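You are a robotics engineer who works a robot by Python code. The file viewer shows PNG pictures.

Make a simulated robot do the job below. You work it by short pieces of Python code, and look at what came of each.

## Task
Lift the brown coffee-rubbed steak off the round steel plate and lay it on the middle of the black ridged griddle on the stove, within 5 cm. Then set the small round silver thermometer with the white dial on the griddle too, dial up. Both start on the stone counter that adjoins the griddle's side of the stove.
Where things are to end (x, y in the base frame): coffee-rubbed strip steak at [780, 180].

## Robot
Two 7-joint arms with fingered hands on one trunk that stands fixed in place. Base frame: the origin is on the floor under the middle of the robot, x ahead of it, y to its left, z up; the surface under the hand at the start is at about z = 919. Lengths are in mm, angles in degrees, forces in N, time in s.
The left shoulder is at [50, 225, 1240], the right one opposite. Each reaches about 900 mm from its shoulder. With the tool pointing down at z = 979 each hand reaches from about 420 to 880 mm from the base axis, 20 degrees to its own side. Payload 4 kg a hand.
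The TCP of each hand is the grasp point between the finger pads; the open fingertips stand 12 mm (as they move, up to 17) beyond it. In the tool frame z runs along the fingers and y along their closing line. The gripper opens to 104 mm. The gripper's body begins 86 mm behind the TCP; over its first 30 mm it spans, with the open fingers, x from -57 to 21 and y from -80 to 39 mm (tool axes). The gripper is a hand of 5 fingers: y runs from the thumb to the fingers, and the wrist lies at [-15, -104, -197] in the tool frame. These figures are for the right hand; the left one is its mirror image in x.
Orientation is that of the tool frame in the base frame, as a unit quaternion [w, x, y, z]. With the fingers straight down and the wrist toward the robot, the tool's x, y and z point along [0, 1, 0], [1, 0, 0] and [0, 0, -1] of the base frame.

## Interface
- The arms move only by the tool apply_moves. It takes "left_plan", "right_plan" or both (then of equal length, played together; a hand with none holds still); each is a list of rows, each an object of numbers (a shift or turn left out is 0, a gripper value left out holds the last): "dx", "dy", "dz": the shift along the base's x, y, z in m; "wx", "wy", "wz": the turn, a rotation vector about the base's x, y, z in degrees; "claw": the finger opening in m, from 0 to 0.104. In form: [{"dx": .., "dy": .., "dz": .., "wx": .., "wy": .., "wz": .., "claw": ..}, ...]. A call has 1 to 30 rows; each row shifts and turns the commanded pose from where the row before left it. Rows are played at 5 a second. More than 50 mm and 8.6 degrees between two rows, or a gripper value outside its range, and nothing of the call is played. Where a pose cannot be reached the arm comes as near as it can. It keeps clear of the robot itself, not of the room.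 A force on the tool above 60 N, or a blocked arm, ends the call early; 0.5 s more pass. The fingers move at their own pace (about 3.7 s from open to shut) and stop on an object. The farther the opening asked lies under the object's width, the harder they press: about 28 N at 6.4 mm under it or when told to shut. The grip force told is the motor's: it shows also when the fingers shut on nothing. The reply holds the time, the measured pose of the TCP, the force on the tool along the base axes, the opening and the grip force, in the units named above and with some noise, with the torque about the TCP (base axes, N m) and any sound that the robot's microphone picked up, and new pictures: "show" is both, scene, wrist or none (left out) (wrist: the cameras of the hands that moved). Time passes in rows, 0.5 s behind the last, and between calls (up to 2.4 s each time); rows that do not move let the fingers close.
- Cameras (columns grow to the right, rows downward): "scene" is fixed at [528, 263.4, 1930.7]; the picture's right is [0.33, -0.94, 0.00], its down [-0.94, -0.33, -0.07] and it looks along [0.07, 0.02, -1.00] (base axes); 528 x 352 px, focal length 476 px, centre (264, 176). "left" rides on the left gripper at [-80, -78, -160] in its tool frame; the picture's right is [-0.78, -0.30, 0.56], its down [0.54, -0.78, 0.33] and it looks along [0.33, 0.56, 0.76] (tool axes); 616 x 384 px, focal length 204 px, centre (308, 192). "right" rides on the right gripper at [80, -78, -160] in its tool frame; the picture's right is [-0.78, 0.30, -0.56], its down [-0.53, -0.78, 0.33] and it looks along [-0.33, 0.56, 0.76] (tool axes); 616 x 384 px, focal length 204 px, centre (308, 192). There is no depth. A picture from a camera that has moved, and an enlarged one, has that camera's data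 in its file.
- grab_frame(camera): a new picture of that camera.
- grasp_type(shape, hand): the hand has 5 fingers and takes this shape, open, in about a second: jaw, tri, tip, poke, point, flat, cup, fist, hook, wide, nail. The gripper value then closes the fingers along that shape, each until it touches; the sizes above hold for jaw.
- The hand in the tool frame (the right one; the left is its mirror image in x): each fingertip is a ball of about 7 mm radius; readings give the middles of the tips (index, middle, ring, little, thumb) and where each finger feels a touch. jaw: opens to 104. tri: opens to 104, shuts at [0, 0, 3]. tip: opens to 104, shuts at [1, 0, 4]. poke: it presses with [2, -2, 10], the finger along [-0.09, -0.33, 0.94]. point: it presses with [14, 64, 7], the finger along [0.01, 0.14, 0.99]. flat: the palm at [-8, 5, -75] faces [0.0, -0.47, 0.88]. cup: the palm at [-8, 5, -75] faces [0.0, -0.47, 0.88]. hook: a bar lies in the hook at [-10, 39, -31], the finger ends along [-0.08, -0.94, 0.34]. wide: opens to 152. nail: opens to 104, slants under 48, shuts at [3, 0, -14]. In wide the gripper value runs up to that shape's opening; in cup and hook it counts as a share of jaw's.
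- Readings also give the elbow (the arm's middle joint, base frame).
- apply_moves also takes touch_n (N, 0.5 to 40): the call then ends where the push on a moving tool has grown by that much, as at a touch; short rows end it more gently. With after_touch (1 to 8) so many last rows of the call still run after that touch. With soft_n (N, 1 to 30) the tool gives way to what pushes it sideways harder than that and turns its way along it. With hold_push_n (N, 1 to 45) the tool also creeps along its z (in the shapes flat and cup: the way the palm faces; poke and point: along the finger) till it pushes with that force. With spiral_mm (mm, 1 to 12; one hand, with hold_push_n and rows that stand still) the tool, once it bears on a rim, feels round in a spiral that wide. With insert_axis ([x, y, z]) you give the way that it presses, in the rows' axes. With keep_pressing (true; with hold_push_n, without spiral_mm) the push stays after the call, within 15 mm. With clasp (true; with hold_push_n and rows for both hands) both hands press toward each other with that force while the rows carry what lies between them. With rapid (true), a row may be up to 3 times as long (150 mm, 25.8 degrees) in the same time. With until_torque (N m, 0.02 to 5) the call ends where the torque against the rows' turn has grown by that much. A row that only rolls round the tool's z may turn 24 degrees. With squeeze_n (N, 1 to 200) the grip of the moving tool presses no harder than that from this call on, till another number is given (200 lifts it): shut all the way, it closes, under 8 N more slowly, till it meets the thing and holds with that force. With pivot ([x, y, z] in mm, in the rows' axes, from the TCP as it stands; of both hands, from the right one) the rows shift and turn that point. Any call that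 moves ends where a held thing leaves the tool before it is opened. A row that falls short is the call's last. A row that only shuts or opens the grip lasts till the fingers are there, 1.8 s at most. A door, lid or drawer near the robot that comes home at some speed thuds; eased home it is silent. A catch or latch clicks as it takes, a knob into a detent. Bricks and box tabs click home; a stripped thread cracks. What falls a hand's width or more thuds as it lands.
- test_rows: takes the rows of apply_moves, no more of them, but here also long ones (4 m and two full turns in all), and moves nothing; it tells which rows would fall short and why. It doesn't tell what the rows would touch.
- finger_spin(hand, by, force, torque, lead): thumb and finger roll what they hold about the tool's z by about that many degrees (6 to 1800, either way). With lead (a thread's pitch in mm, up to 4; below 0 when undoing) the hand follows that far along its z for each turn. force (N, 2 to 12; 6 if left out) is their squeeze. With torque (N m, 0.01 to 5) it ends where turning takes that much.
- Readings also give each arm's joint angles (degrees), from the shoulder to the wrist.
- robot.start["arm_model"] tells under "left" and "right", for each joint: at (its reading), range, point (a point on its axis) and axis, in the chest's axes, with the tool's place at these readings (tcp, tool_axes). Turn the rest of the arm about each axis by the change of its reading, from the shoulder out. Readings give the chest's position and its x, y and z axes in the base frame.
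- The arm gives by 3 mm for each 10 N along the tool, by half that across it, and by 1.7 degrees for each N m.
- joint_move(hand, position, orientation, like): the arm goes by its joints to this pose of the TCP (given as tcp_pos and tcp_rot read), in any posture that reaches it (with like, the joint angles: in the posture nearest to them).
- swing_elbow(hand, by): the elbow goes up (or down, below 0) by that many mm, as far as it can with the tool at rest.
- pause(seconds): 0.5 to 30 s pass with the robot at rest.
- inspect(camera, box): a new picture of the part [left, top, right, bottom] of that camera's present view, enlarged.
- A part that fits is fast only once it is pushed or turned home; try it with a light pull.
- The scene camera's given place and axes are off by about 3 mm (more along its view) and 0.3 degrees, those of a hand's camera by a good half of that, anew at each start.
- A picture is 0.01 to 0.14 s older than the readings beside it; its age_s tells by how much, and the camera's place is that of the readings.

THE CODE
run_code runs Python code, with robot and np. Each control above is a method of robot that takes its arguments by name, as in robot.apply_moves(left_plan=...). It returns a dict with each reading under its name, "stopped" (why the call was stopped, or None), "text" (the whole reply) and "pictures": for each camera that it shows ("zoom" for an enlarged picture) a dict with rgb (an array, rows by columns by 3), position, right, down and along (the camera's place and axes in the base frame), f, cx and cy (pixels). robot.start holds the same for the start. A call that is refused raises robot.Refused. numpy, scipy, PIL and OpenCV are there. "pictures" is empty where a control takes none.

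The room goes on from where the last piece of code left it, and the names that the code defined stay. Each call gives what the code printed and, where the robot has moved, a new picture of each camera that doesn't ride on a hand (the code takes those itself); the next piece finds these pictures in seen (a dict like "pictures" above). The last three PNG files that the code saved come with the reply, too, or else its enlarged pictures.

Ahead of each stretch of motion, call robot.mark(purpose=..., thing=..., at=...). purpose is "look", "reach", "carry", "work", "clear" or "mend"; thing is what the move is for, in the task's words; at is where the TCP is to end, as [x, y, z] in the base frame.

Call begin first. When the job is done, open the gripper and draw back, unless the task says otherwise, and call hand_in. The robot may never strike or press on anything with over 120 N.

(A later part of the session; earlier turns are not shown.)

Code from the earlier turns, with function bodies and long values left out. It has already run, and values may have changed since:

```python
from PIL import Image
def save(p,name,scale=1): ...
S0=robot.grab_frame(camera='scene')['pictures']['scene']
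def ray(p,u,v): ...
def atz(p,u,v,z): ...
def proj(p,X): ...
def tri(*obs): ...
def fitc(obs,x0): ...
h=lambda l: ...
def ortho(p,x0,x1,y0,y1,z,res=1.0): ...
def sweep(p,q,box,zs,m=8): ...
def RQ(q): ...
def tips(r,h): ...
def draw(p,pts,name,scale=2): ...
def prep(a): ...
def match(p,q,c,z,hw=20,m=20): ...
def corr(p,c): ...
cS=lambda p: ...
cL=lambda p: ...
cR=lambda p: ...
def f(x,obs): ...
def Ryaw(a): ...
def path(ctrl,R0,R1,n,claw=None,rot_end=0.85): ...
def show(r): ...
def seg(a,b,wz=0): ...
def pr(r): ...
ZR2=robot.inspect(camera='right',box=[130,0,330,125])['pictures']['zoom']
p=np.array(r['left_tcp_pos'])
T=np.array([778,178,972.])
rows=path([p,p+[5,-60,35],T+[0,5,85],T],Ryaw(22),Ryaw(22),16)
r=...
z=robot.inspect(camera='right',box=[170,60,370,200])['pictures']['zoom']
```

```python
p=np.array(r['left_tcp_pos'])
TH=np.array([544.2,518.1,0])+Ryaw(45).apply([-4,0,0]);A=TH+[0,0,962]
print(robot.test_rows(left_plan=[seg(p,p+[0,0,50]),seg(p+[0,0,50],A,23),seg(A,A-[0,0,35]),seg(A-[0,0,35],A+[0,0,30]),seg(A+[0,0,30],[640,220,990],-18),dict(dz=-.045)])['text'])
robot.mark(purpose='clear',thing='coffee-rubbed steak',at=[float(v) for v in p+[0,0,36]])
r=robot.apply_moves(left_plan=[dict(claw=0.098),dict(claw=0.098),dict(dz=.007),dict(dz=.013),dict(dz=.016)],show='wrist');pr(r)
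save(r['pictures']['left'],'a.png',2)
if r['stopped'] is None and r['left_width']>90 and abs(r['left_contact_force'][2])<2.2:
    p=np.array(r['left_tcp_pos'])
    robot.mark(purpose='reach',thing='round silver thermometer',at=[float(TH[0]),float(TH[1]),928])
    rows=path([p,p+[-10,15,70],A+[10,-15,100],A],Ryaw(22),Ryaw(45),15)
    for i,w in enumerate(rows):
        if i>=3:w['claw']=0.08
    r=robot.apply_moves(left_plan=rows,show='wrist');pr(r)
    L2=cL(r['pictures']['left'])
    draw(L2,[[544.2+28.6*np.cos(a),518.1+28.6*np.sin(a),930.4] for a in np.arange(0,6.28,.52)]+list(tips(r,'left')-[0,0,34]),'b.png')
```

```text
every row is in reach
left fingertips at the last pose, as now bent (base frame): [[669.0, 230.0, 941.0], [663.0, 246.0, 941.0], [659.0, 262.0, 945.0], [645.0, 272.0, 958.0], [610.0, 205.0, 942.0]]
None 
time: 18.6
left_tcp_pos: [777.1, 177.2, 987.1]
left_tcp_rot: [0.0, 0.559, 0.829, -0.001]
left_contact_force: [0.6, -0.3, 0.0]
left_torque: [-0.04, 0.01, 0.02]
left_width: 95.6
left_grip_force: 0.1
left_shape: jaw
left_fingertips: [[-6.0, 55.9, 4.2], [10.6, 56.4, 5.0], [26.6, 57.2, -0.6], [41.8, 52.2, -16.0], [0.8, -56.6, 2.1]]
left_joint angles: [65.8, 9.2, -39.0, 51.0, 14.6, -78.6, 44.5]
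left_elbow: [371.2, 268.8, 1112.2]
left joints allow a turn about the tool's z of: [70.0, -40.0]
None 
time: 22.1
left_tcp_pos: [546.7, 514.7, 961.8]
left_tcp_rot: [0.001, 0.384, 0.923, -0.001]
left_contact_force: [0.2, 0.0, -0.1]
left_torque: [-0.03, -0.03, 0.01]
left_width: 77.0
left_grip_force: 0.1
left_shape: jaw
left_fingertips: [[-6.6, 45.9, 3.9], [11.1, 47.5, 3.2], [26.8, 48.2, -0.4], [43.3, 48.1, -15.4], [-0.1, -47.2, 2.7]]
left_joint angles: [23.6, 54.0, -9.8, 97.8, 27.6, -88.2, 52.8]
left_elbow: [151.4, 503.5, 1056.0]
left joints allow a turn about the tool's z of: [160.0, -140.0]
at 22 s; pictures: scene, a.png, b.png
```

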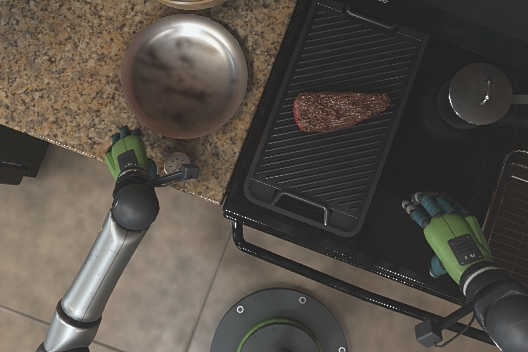

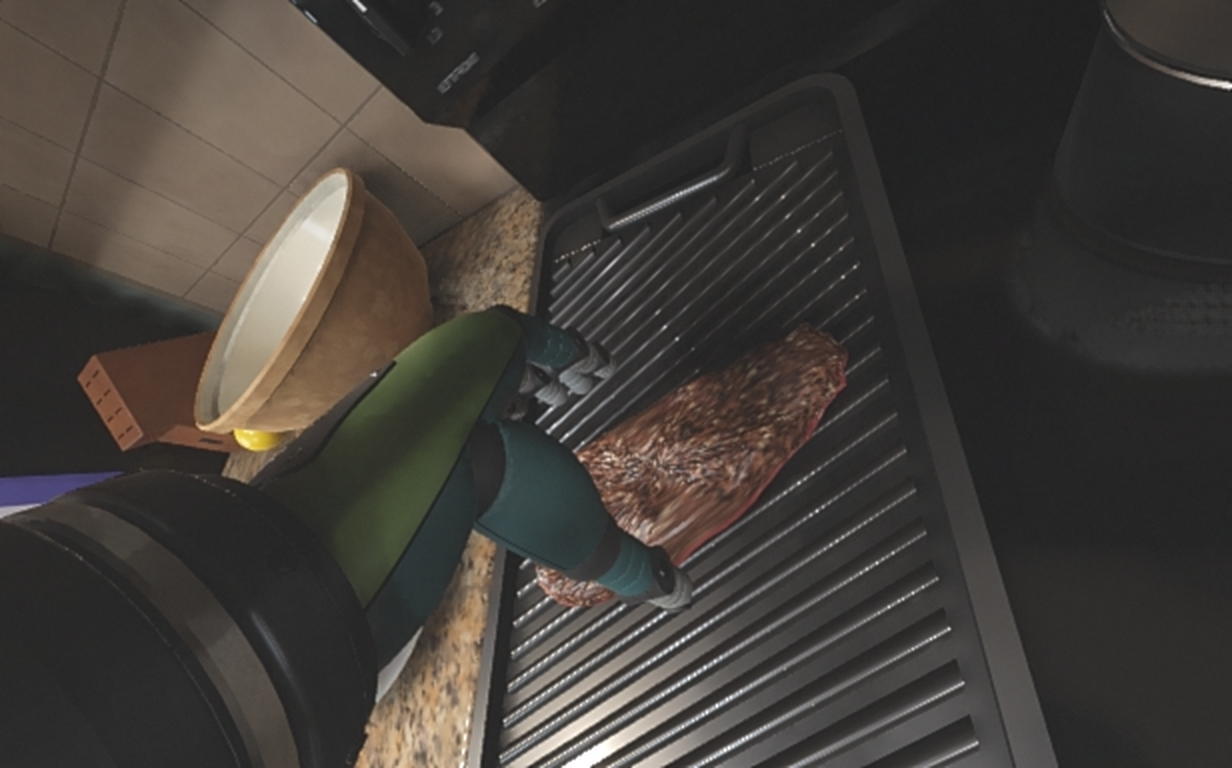

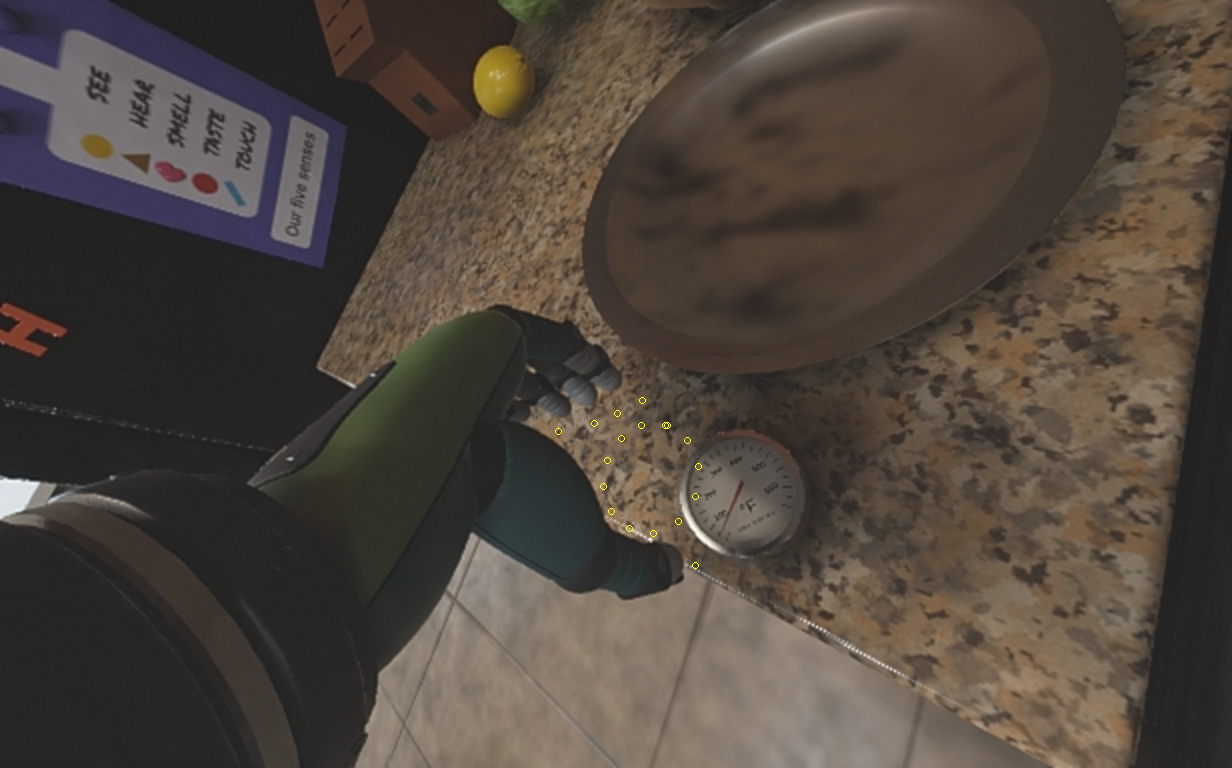

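```python
ZL3=cL(robot.inspect(camera='left',box=[310,205,440,290])['pictures']['zoom']);save(ZL3,'a.png',2)
ZS5=cS(robot.inspect(camera='scene',box=[130,130,220,190])['pictures']['zoom']);save(ZS5,'b.png',2)
ZR3=cR(robot.inspect(camera='right',box=[80,0,280,110])['pictures']['zoom']);save(ZR3,'c.png',2)
print(atz(L2,741/2,494/2,930.4))
```

```text
[551.8 468.8 930.4]
at 22 s; pictures: a.png, b.png, c.png
```

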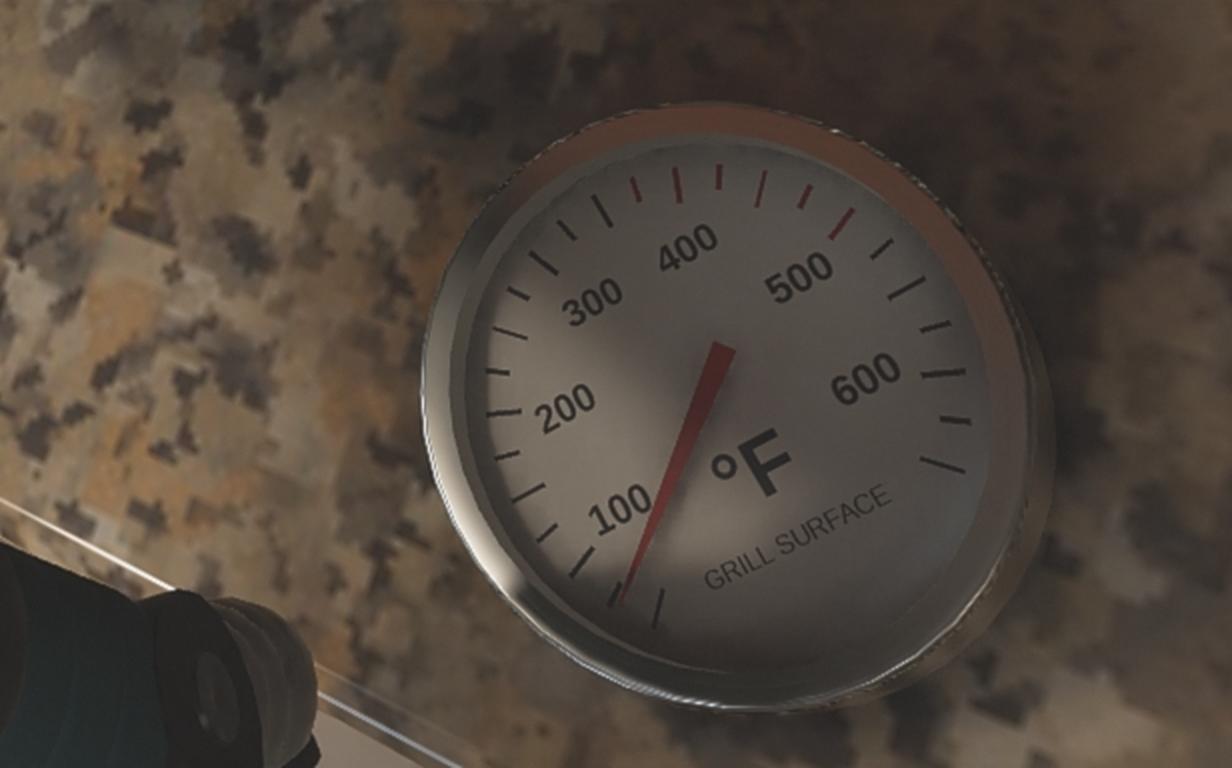

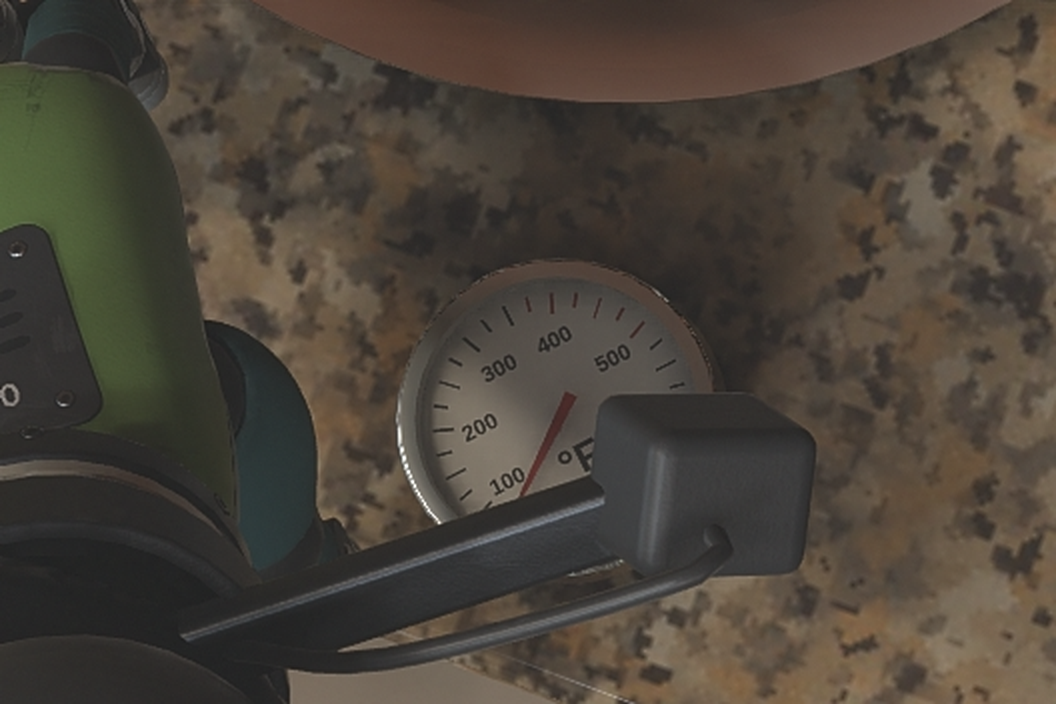

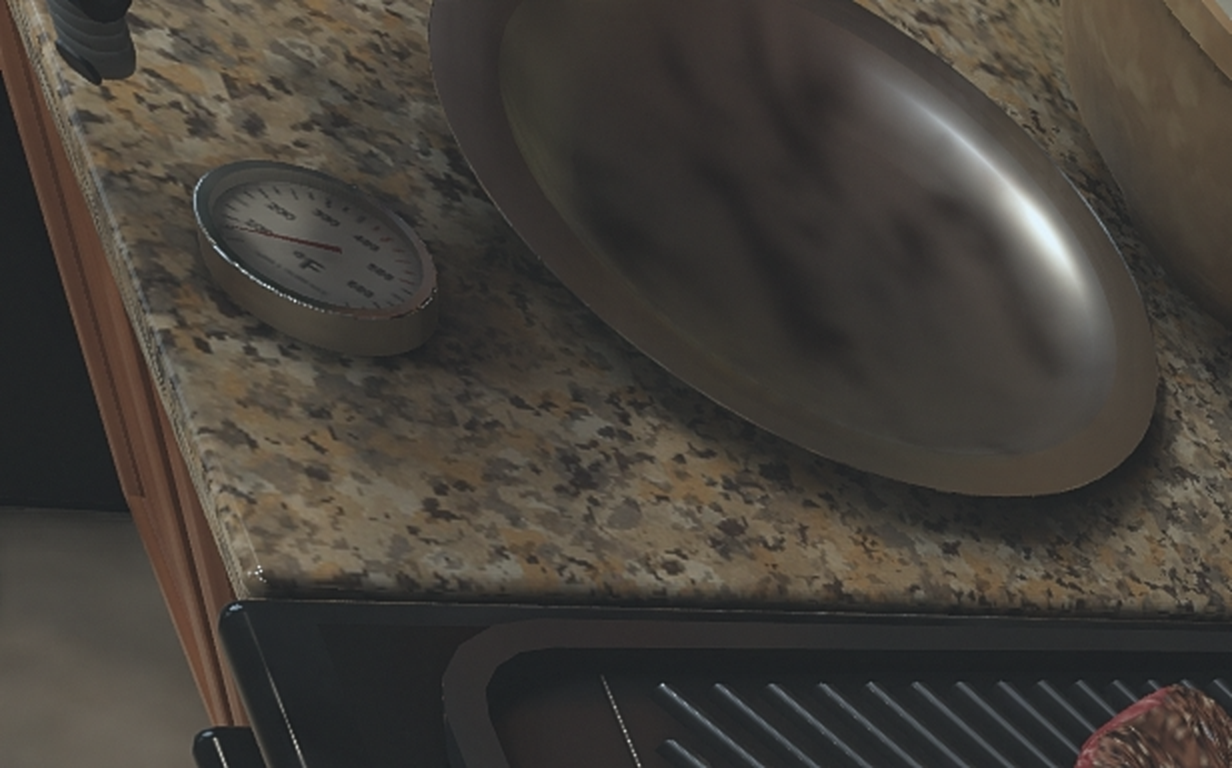

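```python
x,e=fitc([(ZL3,h([(420,400),(500,188),(700,101),(960,222),(1037,420),(950,638),(760,713),(520,612)])),(ZS5,h([(396,430),(450,298),(560,258),(680,312),(435,520),(580,576)])),(ZR3,h([(193,205),(255,160),(380,200),(438,285),(385,320),(270,285)]))],[552,469,930,28.6]);print(x,e)
tc=x[:2]
for yaw in(45,50,55,60):
    o=np.r_[tc,0]+Ryaw(yaw).apply([-4,0,0])
    print(yaw,[round(np.linalg.norm((o+Ryaw(yaw).apply(t))[:2]-[737.6,507.8])-134.1,1) for t in r['left_fingertips']])
ZS6=cS(robot.inspect(camera='scene',box=[265,60,415,160])['pictures']['zoom'])
draw(ZS6,[[780,180,960]],'a.png')
```

```text
[554.4 456.9 930.5  28.7] [-0.1  0.1  0.5  0.3  0.1 -0.1 -0.5 -0.9  0.4 -0.1 -0.6 -0.3  0.2  0.7
  0.9 -0.1 -0.1 -0.1  0.6 -0.9]
45 [np.float64(11.4), np.float64(21.0), np.float64(31.1), np.float64(43.2), np.float64(96.6)]
50 [np.float64(13.2), np.float64(24.3), np.float64(35.5), np.float64(48.6), np.float64(94.6)]
55 [np.float64(15.3), np.float64(27.8), np.float64(40.1), np.float64(54.0), np.float64(92.3)]
60 [np.float64(17.8), np.float64(31.6), np.float64(44.7), np.float64(59.3), np.float64(89.7)]
at 22 s; pictures: a.png
```

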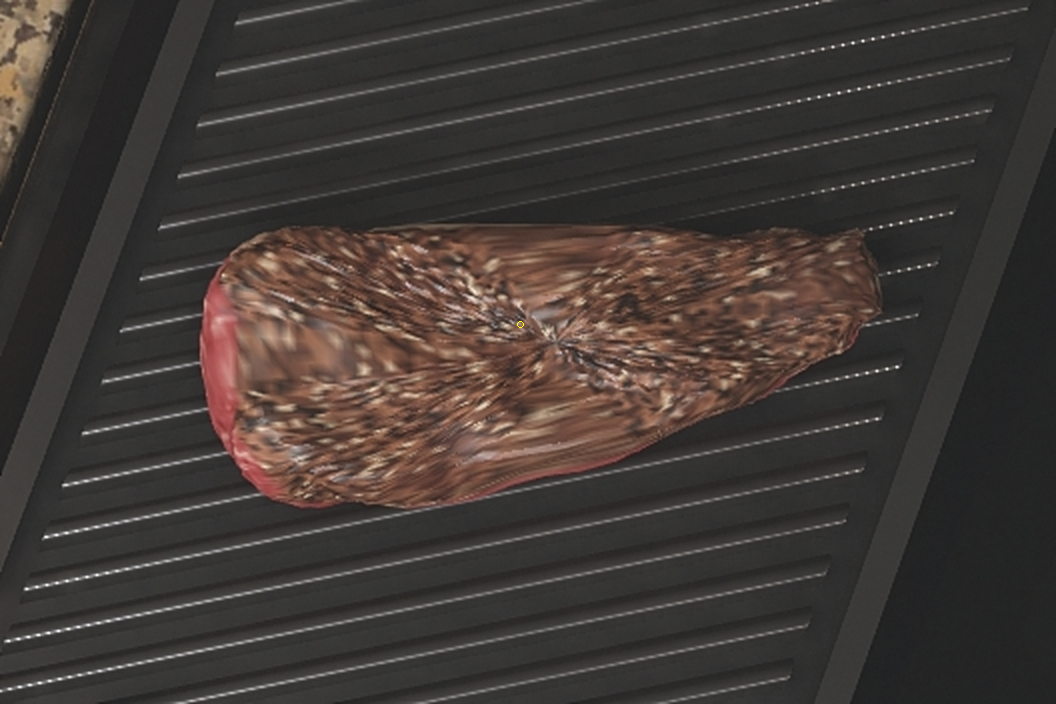

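```python
p=np.array(r['left_tcp_pos'])
TH=np.r_[tc,0]+Ryaw(60).apply([-4,0,0]);A=TH+[0,0,950]
robot.mark(purpose='reach',thing='round silver thermometer',at=[float(TH[0]),float(TH[1]),927.5])
r=robot.apply_moves(left_plan=path([p,A+[0,0,14],A],Ryaw(45),Ryaw(60),5),show='wrist');pr(r)
ZL4=cL(robot.inspect(camera='left',box=[240,160,440,310])['pictures']['zoom'])
draw(ZL4,[[tc[0]+28.6*np.cos(a),tc[1]+28.6*np.sin(a),930.4] for a in np.arange(0,6.28,.52)]+list(tips(r,'left')-[0,0,22]),'b.png')
```

```text
None 
time: 23.6
left_tcp_pos: [557.8, 456.3, 951.6]
left_tcp_rot: [0.001, 0.26, 0.966, 0.003]
left_contact_force: [0.2, -0.3, -0.1]
left_torque: [-0.03, 0.0, -0.04]
left_width: 77.0
left_grip_force: 0.1
left_shape: jaw
left_fingertips: [[-6.6, 45.9, 3.9], [11.1, 47.5, 3.2], [26.8, 48.2, -0.4], [43.3, 48.1, -15.4], [-0.1, -47.2, 2.7]]
left_joint angles: [30.8, 44.0, -17.6, 98.2, 14.2, -102.4, 68.1]
left_elbow: [197.0, 464.1, 1028.4]
left joints allow a turn about the tool's z of: [220.0, -20.0]
at 24 s; pictures: scene, b.png
```

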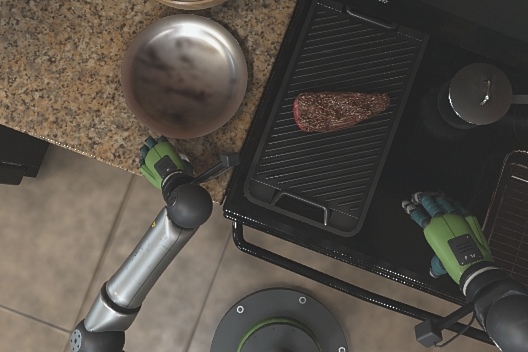

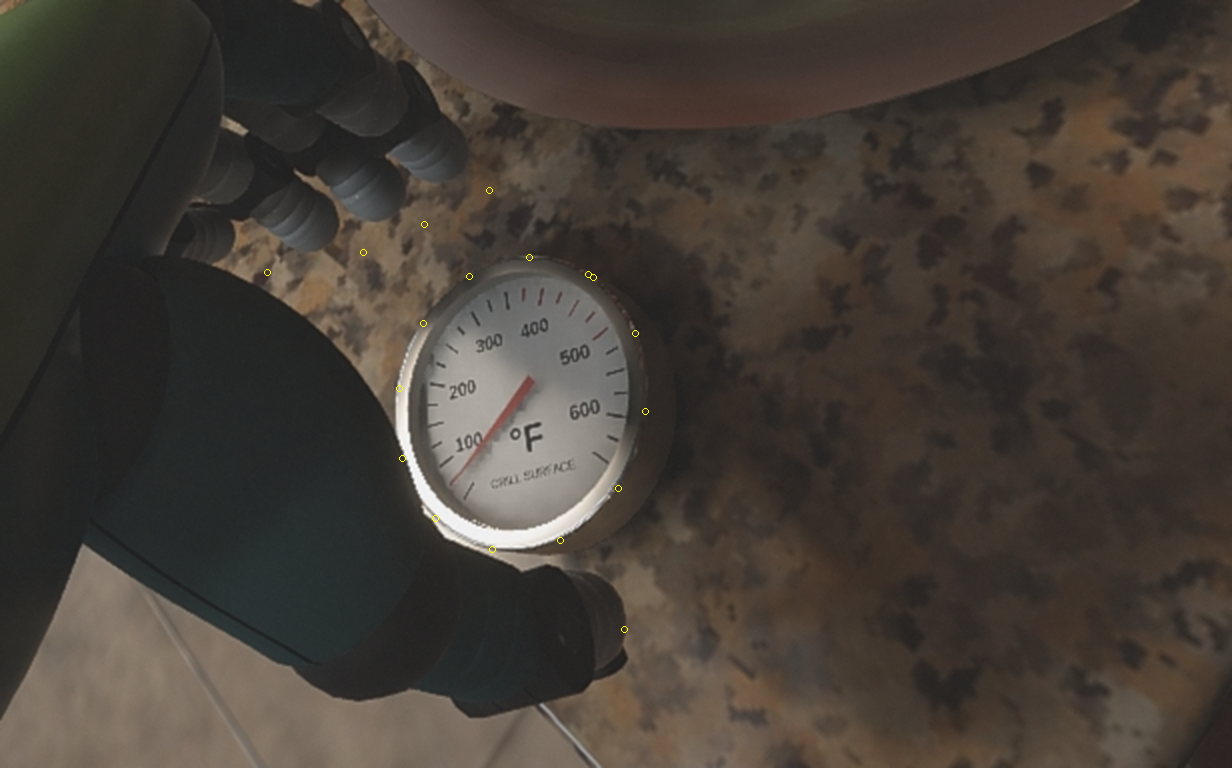

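```python
r=robot.apply_moves(left_plan=[dict(dz=-.009,dy=-.0005),dict(dz=-.008),dict(dz=-.004),dict(dz=-.0025)],touch_n=3);pr(r)
if r['left_tcp_pos'][2]<930:
    pre=[dict(dz=.001,claw=0.046)] if r['stopped'] else [dict(claw=0.046)]
    r=robot.apply_moves(left_plan=pre+[dict(claw=0.046)],squeeze_n=10,show='wrist');pr(r)
z=cL(robot.inspect(camera='left',box=[240,160,440,310])['pictures']['zoom']);save(z,'a.png',2)
z=cR(robot.inspect(camera='right',box=[80,0,200,75])['pictures']['zoom']);save(z,'b.png',2)
```

```text
None 
time: 25.0
left_tcp_pos: [558.2, 455.3, 926.7]
left_tcp_rot: [0.001, 0.26, 0.965, 0.001]
left_contact_force: [0.3, 0.1, 1.0]
left_torque: [0.04, -0.03, -0.02]
left_width: 77.0
left_grip_force: 0.0
left_shape: jaw
left_fingertips: [[-6.6, 45.9, 3.9], [11.1, 47.5, 3.2], [26.8, 48.2, -0.4], [43.3, 48.1, -15.4], [-0.1, -47.2, 2.7]]
left_joint angles: [28.9, 43.8, -18.8, 97.1, 13.7, -99.5, 69.8]
left_elbow: [191.9, 464.0, 1023.9]
left joints allow a turn about the tool's z of: [220.0, -30.0]
None 
time: 26.5
left_tcp_pos: [558.2, 455.4, 926.9]
left_tcp_rot: [0.0, 0.26, 0.966, 0.002]
left_contact_force: [-0.5, -0.6, -0.4]
left_mean force: [0.05, -0.16, -0.11]
left_torque: [-0.01, 0.03, 0.03]
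left_width: 50.3
left_grip_force: 9.8
left_shape: jaw
left_fingertips: [[-6.2, 31.6, 3.7], [10.6, 34.7, 3.8], [26.9, 28.3, 0.9], [43.3, 29.8, -12.3], [-0.7, -31.9, 3.2]]
left_touch: [[-3.5, 27.5, 3.9], [9.6, 30.4, 4.0], [24.1, 23.5, 0.0], -, [0.9, -26.5, 3.2]]
left_joint angles: [28.9, 43.8, -18.8, 97.1, 13.7, -99.5, 69.8]
left_elbow: [191.9, 464.0, 1023.9]
left joints allow a turn about the tool's z of: [220.0, -30.0]
at 26 s; pictures: scene, a.png, b.png
```

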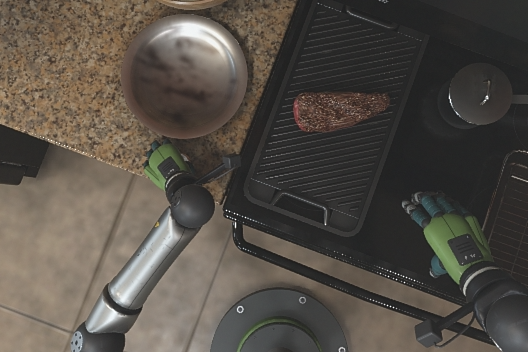

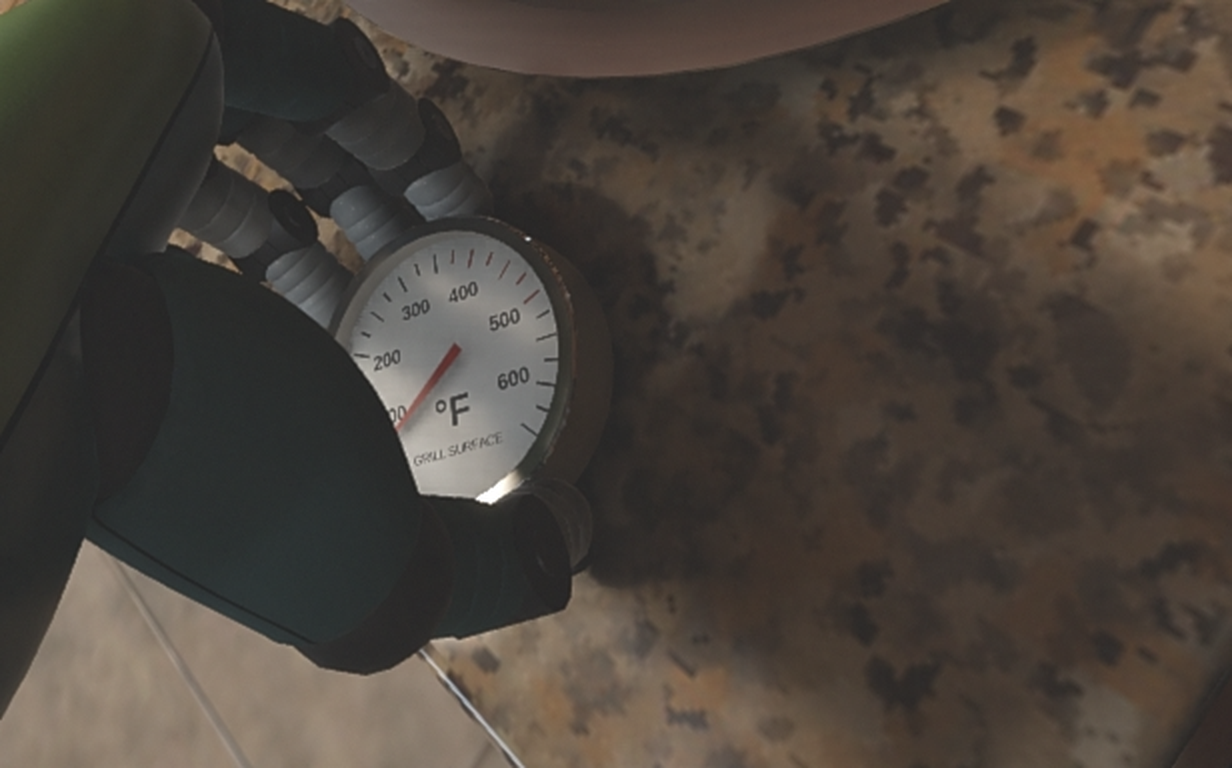

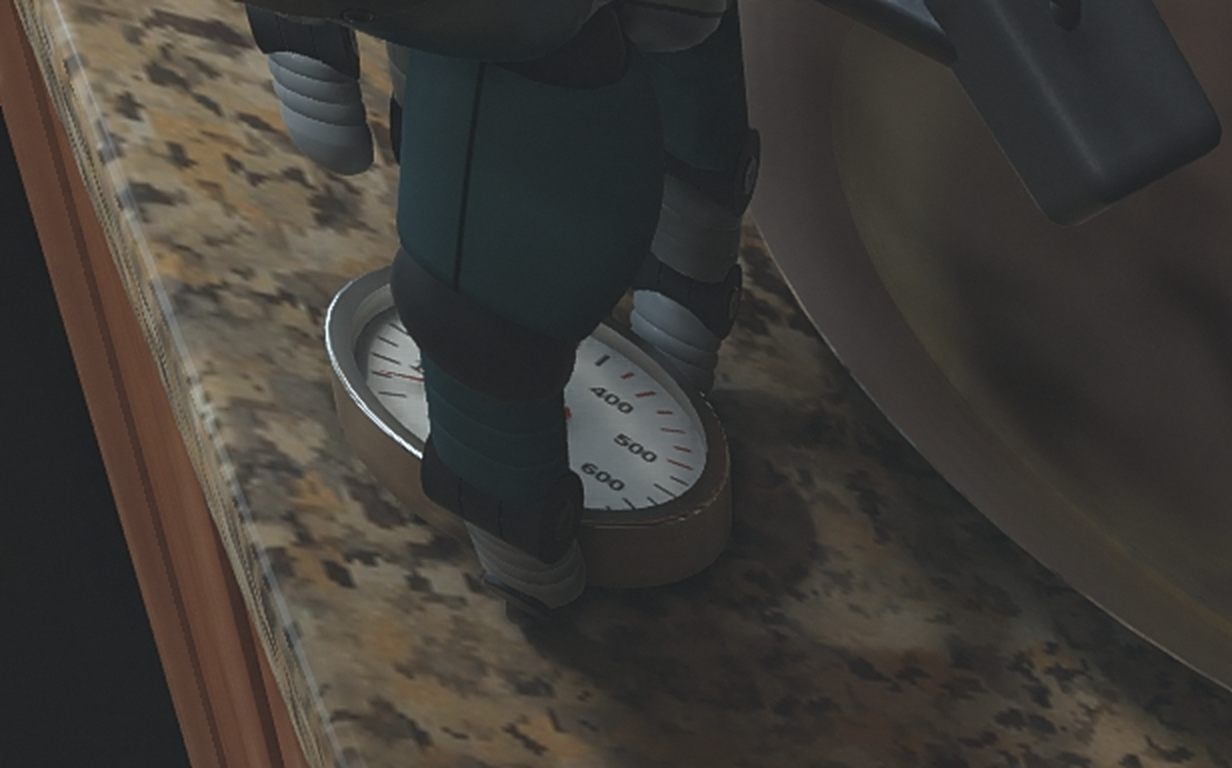

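```python
p=np.array(r['left_tcp_pos']);T=np.array([648,222,957.])
rows=path([p,p+[0,0,85],T+[-10,20,85],T],Ryaw(60),Ryaw(25),16,rot_end=0.8)
t=robot.test_rows(left_plan=rows+[dict(dz=-.014)])['text'];print(t)
if t.startswith('every row is in reach'):
    robot.mark(purpose='carry',thing='round silver thermometer',at=[648,222,945])
    r=robot.apply_moves(left_plan=rows,show='wrist');pr(r)
    save(r['pictures']['left'],'a.png',2)
    z=cR(robot.inspect(camera='right',box=[140,90,320,200])['pictures']['zoom']);save(z,'b.png',2)
```

```text
every row is in reach
left fingertips at the last pose, as now bent (base frame): [[680.0, 230.0, 939.0], [675.0, 247.0, 939.0], [663.0, 259.0, 943.0], [657.0, 274.0, 955.0], [619.0, 208.0, 940.0]]
None 
time: 30.1
left_tcp_pos: [648.6, 222.4, 957.5]
left_tcp_rot: [0.003, 0.537, 0.843, -0.002]
left_contact_force: [0.3, -0.1, -0.8]
left_torque: [-0.01, -0.05, 0.01]
left_width: 50.0
left_grip_force: 10.0
left_shape: jaw
left_fingertips: [[-6.2, 31.6, 3.7], [10.6, 34.7, 3.8], [26.6, 29.2, 1.4], [42.5, 29.8, -12.3], [0.4, -31.5, 3.1]]
left_touch: [[-4.9, 27.1, 3.7], [10.2, 29.6, 3.2], [24.3, 24.7, -0.1], -, [0.9, -26.8, 3.3]]
left_joint angles: [45.8, 24.7, -35.5, 91.0, 14.5, -94.3, 53.0]
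left_elbow: [295.7, 359.1, 1029.0]
left joints allow a turn about the tool's z of: [150.0, -110.0]
at 30 s; pictures: scene, a.png, b.png
```

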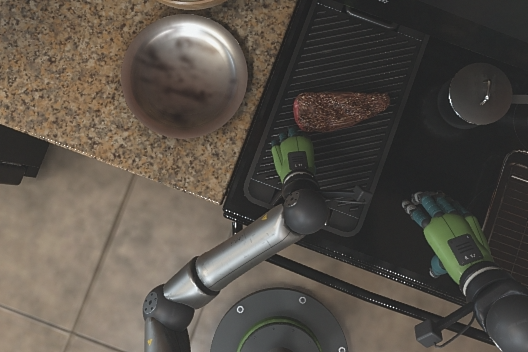

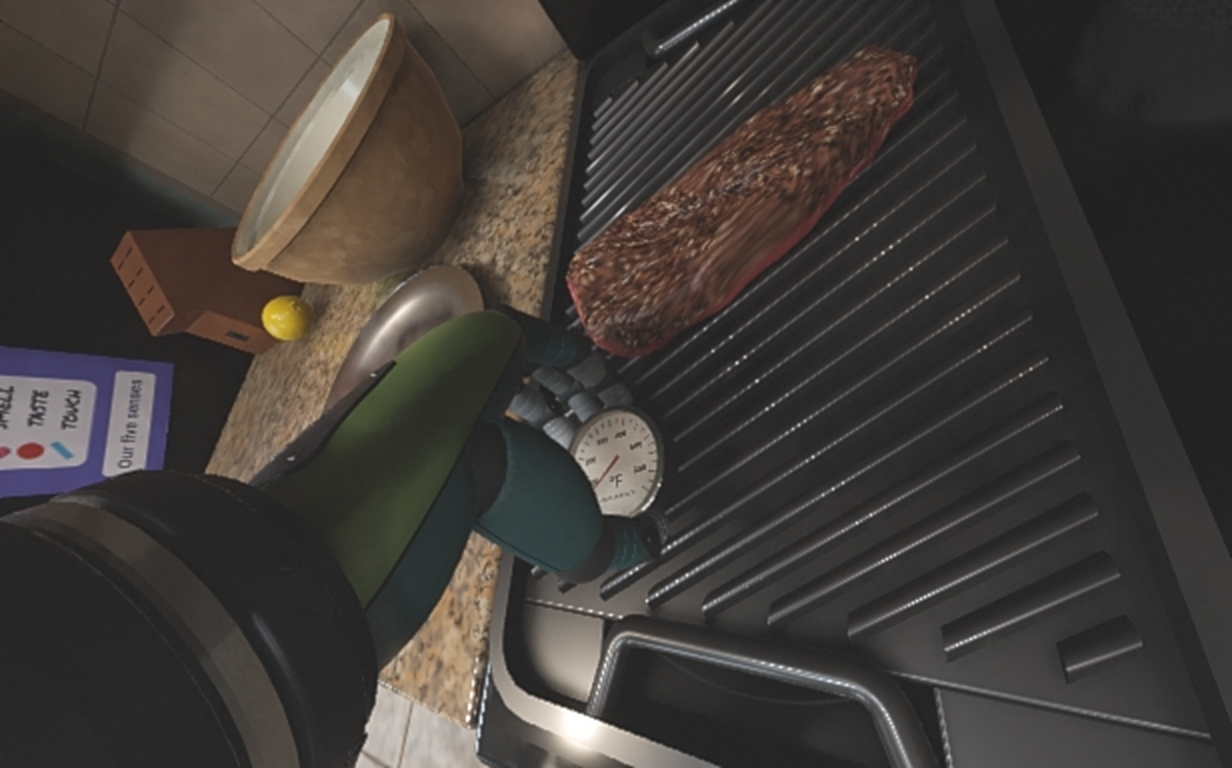

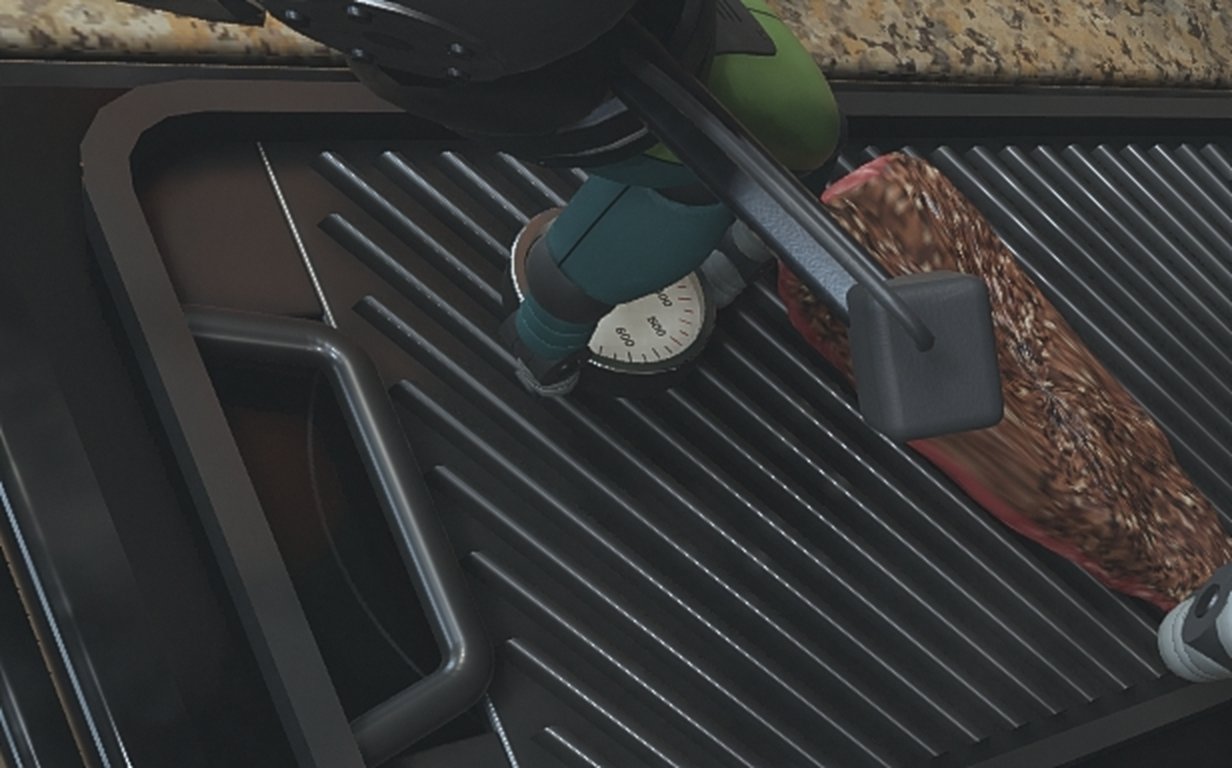

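```python
r=robot.apply_moves(left_plan=[dict(dz=-d/1000) for d in(4,3,2,1.5,1.5,1.5,1.5,1.5)],touch_n=2.5);pr(r)
z=cR(robot.inspect(camera='right',box=[190,105,280,161])['pictures']['zoom']);save(z,'b.png',2)
```

```text
stopped in row 7 (left hand): the force on the tool changed by as much as was asked; the commanded pose now lies on the row's line, as far along as the tool got 
time: 31.9
left_tcp_pos: [648.5, 221.8, 946.2]
left_tcp_rot: [-0.002, 0.538, 0.843, 0.001]
left_contact_force: [-0.4, 1.7, 0.4]
left_torque: [-0.02, -0.02, 0.0]
left_width: 50.0
left_grip_force: 10.2
left_shape: jaw
left_fingertips: [[-6.2, 31.6, 3.7], [10.6, 34.6, 4.0], [26.6, 28.2, 0.3], [42.5, 29.8, -12.3], [-0.9, -32.3, 2.4]]
left_touch: [[-4.5, 26.9, 3.6], [10.2, 29.2, 3.3], [24.0, 23.8, -0.2], -, [1.4, -27.2, 3.0]]
left_joint angles: [45.1, 24.6, -36.0, 90.3, 13.7, -93.3, 53.1]
left_elbow: [293.8, 357.3, 1022.1]
left joints allow a turn about the tool's z of: [150.0, -110.0]
stopped in row 7 (left hand): the force on the tool changed by as much as was asked; the commanded pose now lies on the row's line, as far along as the tool got
at 32 s; pictures: scene, b.png
```

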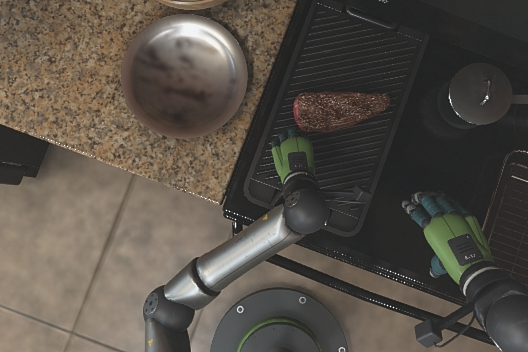

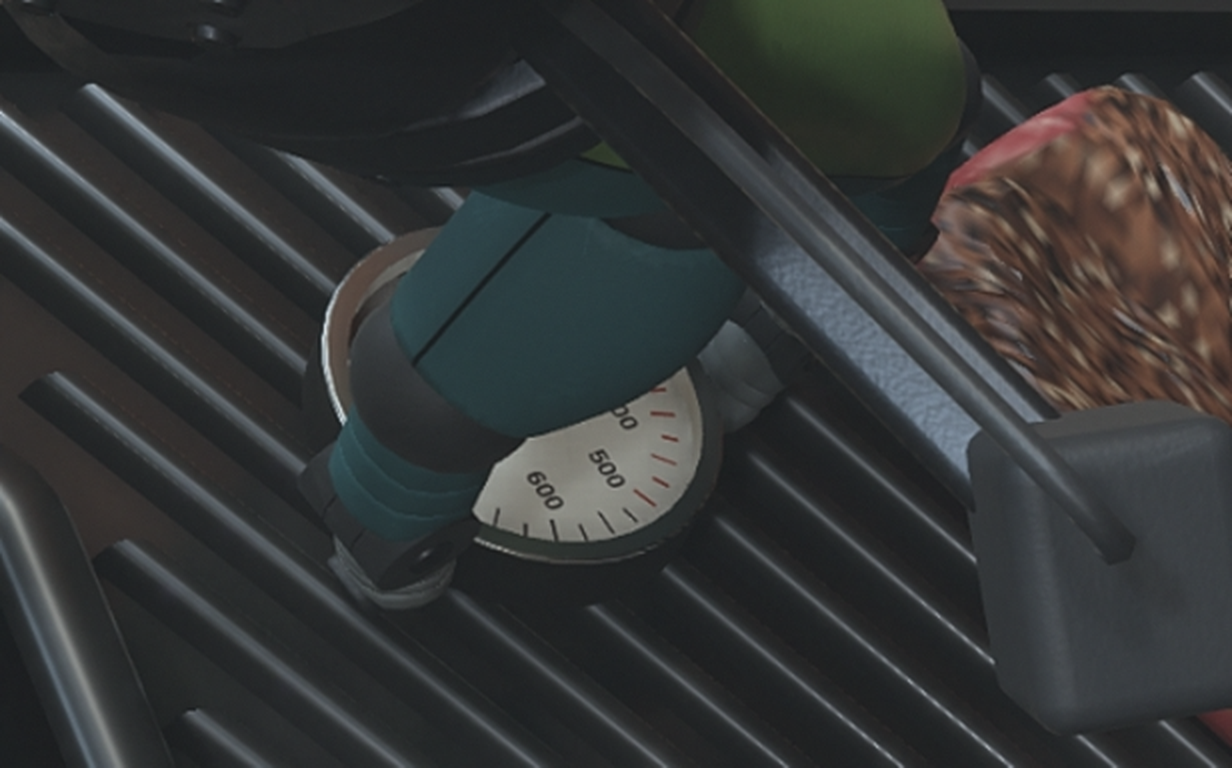

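```python
p=np.array(r['left_tcp_pos']);E=np.array([530,370,1080.])
back=path([p,p+[0,0,100],E+[40,-50,-5],E],Ryaw(25),Ryaw(25),11)
for w in back[3:]:w['claw']=0.104
t=robot.test_rows(left_plan=back)['text'];print(t)
if t.startswith('every row is in reach'):
    robot.mark(purpose='clear',thing='round silver thermometer',at=[530,370,1080])
    r=robot.apply_moves(left_plan=[dict(claw=0.076),dict(claw=0.076)]+back,show='wrist');pr(r)
    F1=cS(robot.inspect(camera='scene',box=[215,70,440,220])['pictures']['zoom']);draw(F1,[[780,180,955]],'a.png')
    F2=cR(robot.inspect(camera='right',box=[160,90,340,200])['pictures']['zoom']);save(F2,'b.png',2)
    F3=robot.grab_frame(camera='scene')['pictures']['scene']
    Image.fromarray(np.hstack([S0['rgb'],F3['rgb']]).astype('uint8')).save('c.png')
```

```text
every row is in reach
left fingertips at the last pose, as now bent (base frame): [[561.0, 378.0, 1076.0], [556.0, 395.0, 1076.0], [543.0, 407.0, 1080.0], [538.0, 422.0, 1092.0], [501.0, 356.0, 1077.0]]
None 
time: 35.9
left_tcp_pos: [529.3, 370.8, 1080.0]
left_tcp_rot: [0.0, 0.538, 0.843, 0.002]
left_contact_force: [0.6, 0.2, -0.2]
left_torque: [-0.03, 0.05, 0.01]
left_width: 96.8
left_grip_force: 0.1
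left_shape: jaw
left_fingertips: [[-7.0, 58.0, 3.4], [11.3, 59.0, 4.1], [28.8, 60.0, -0.6], [43.4, 57.4, -18.9], [-0.3, -59.0, 0.2]]
left_joint angles: [41.6, 52.8, -19.3, 115.5, 39.5, -105.0, 49.6]
left_elbow: [209.0, 502.2, 1089.2]
left joints allow a turn about the tool's z of: [220.0, -120.0]
at 38 s; pictures: scene, a.png, b.png, c.png
```

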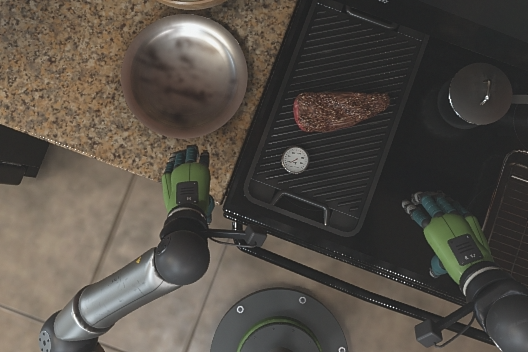

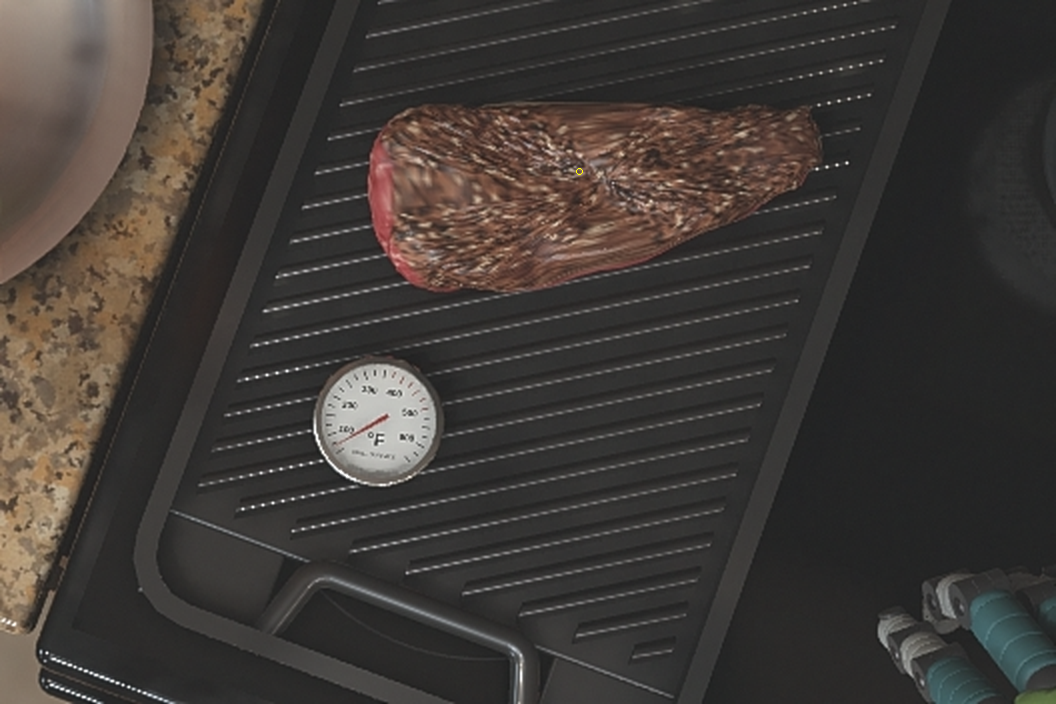

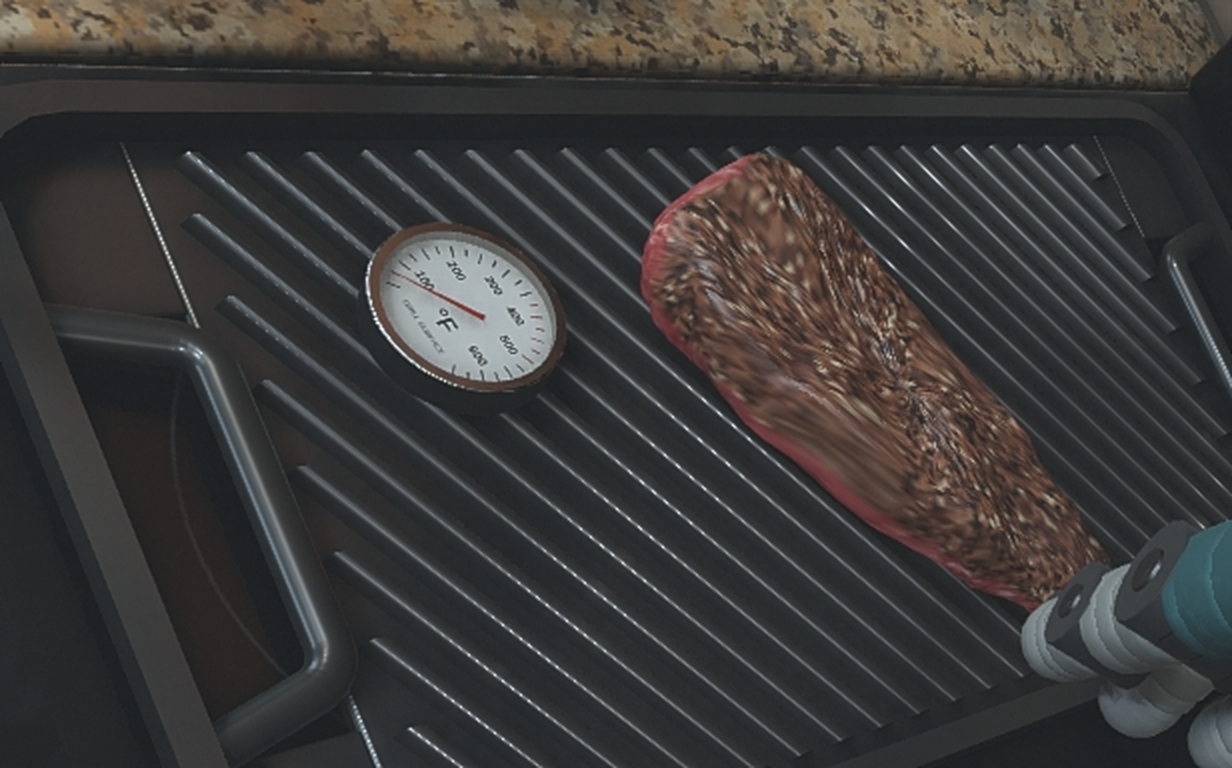

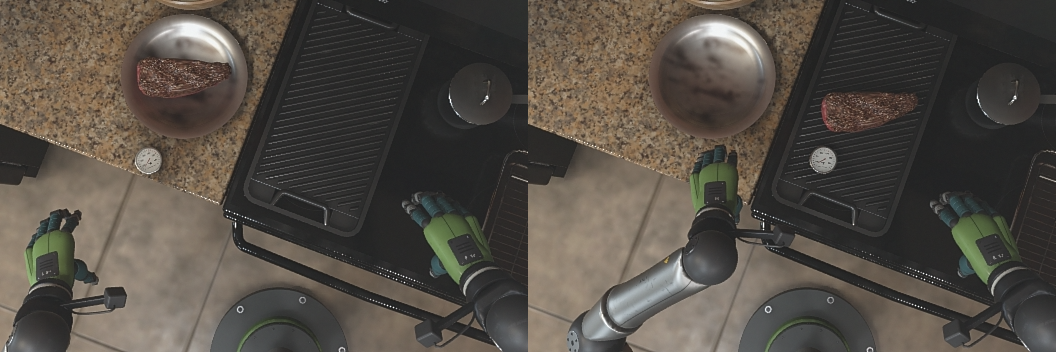

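Request:
hand_in()

```text
Handed in.
```

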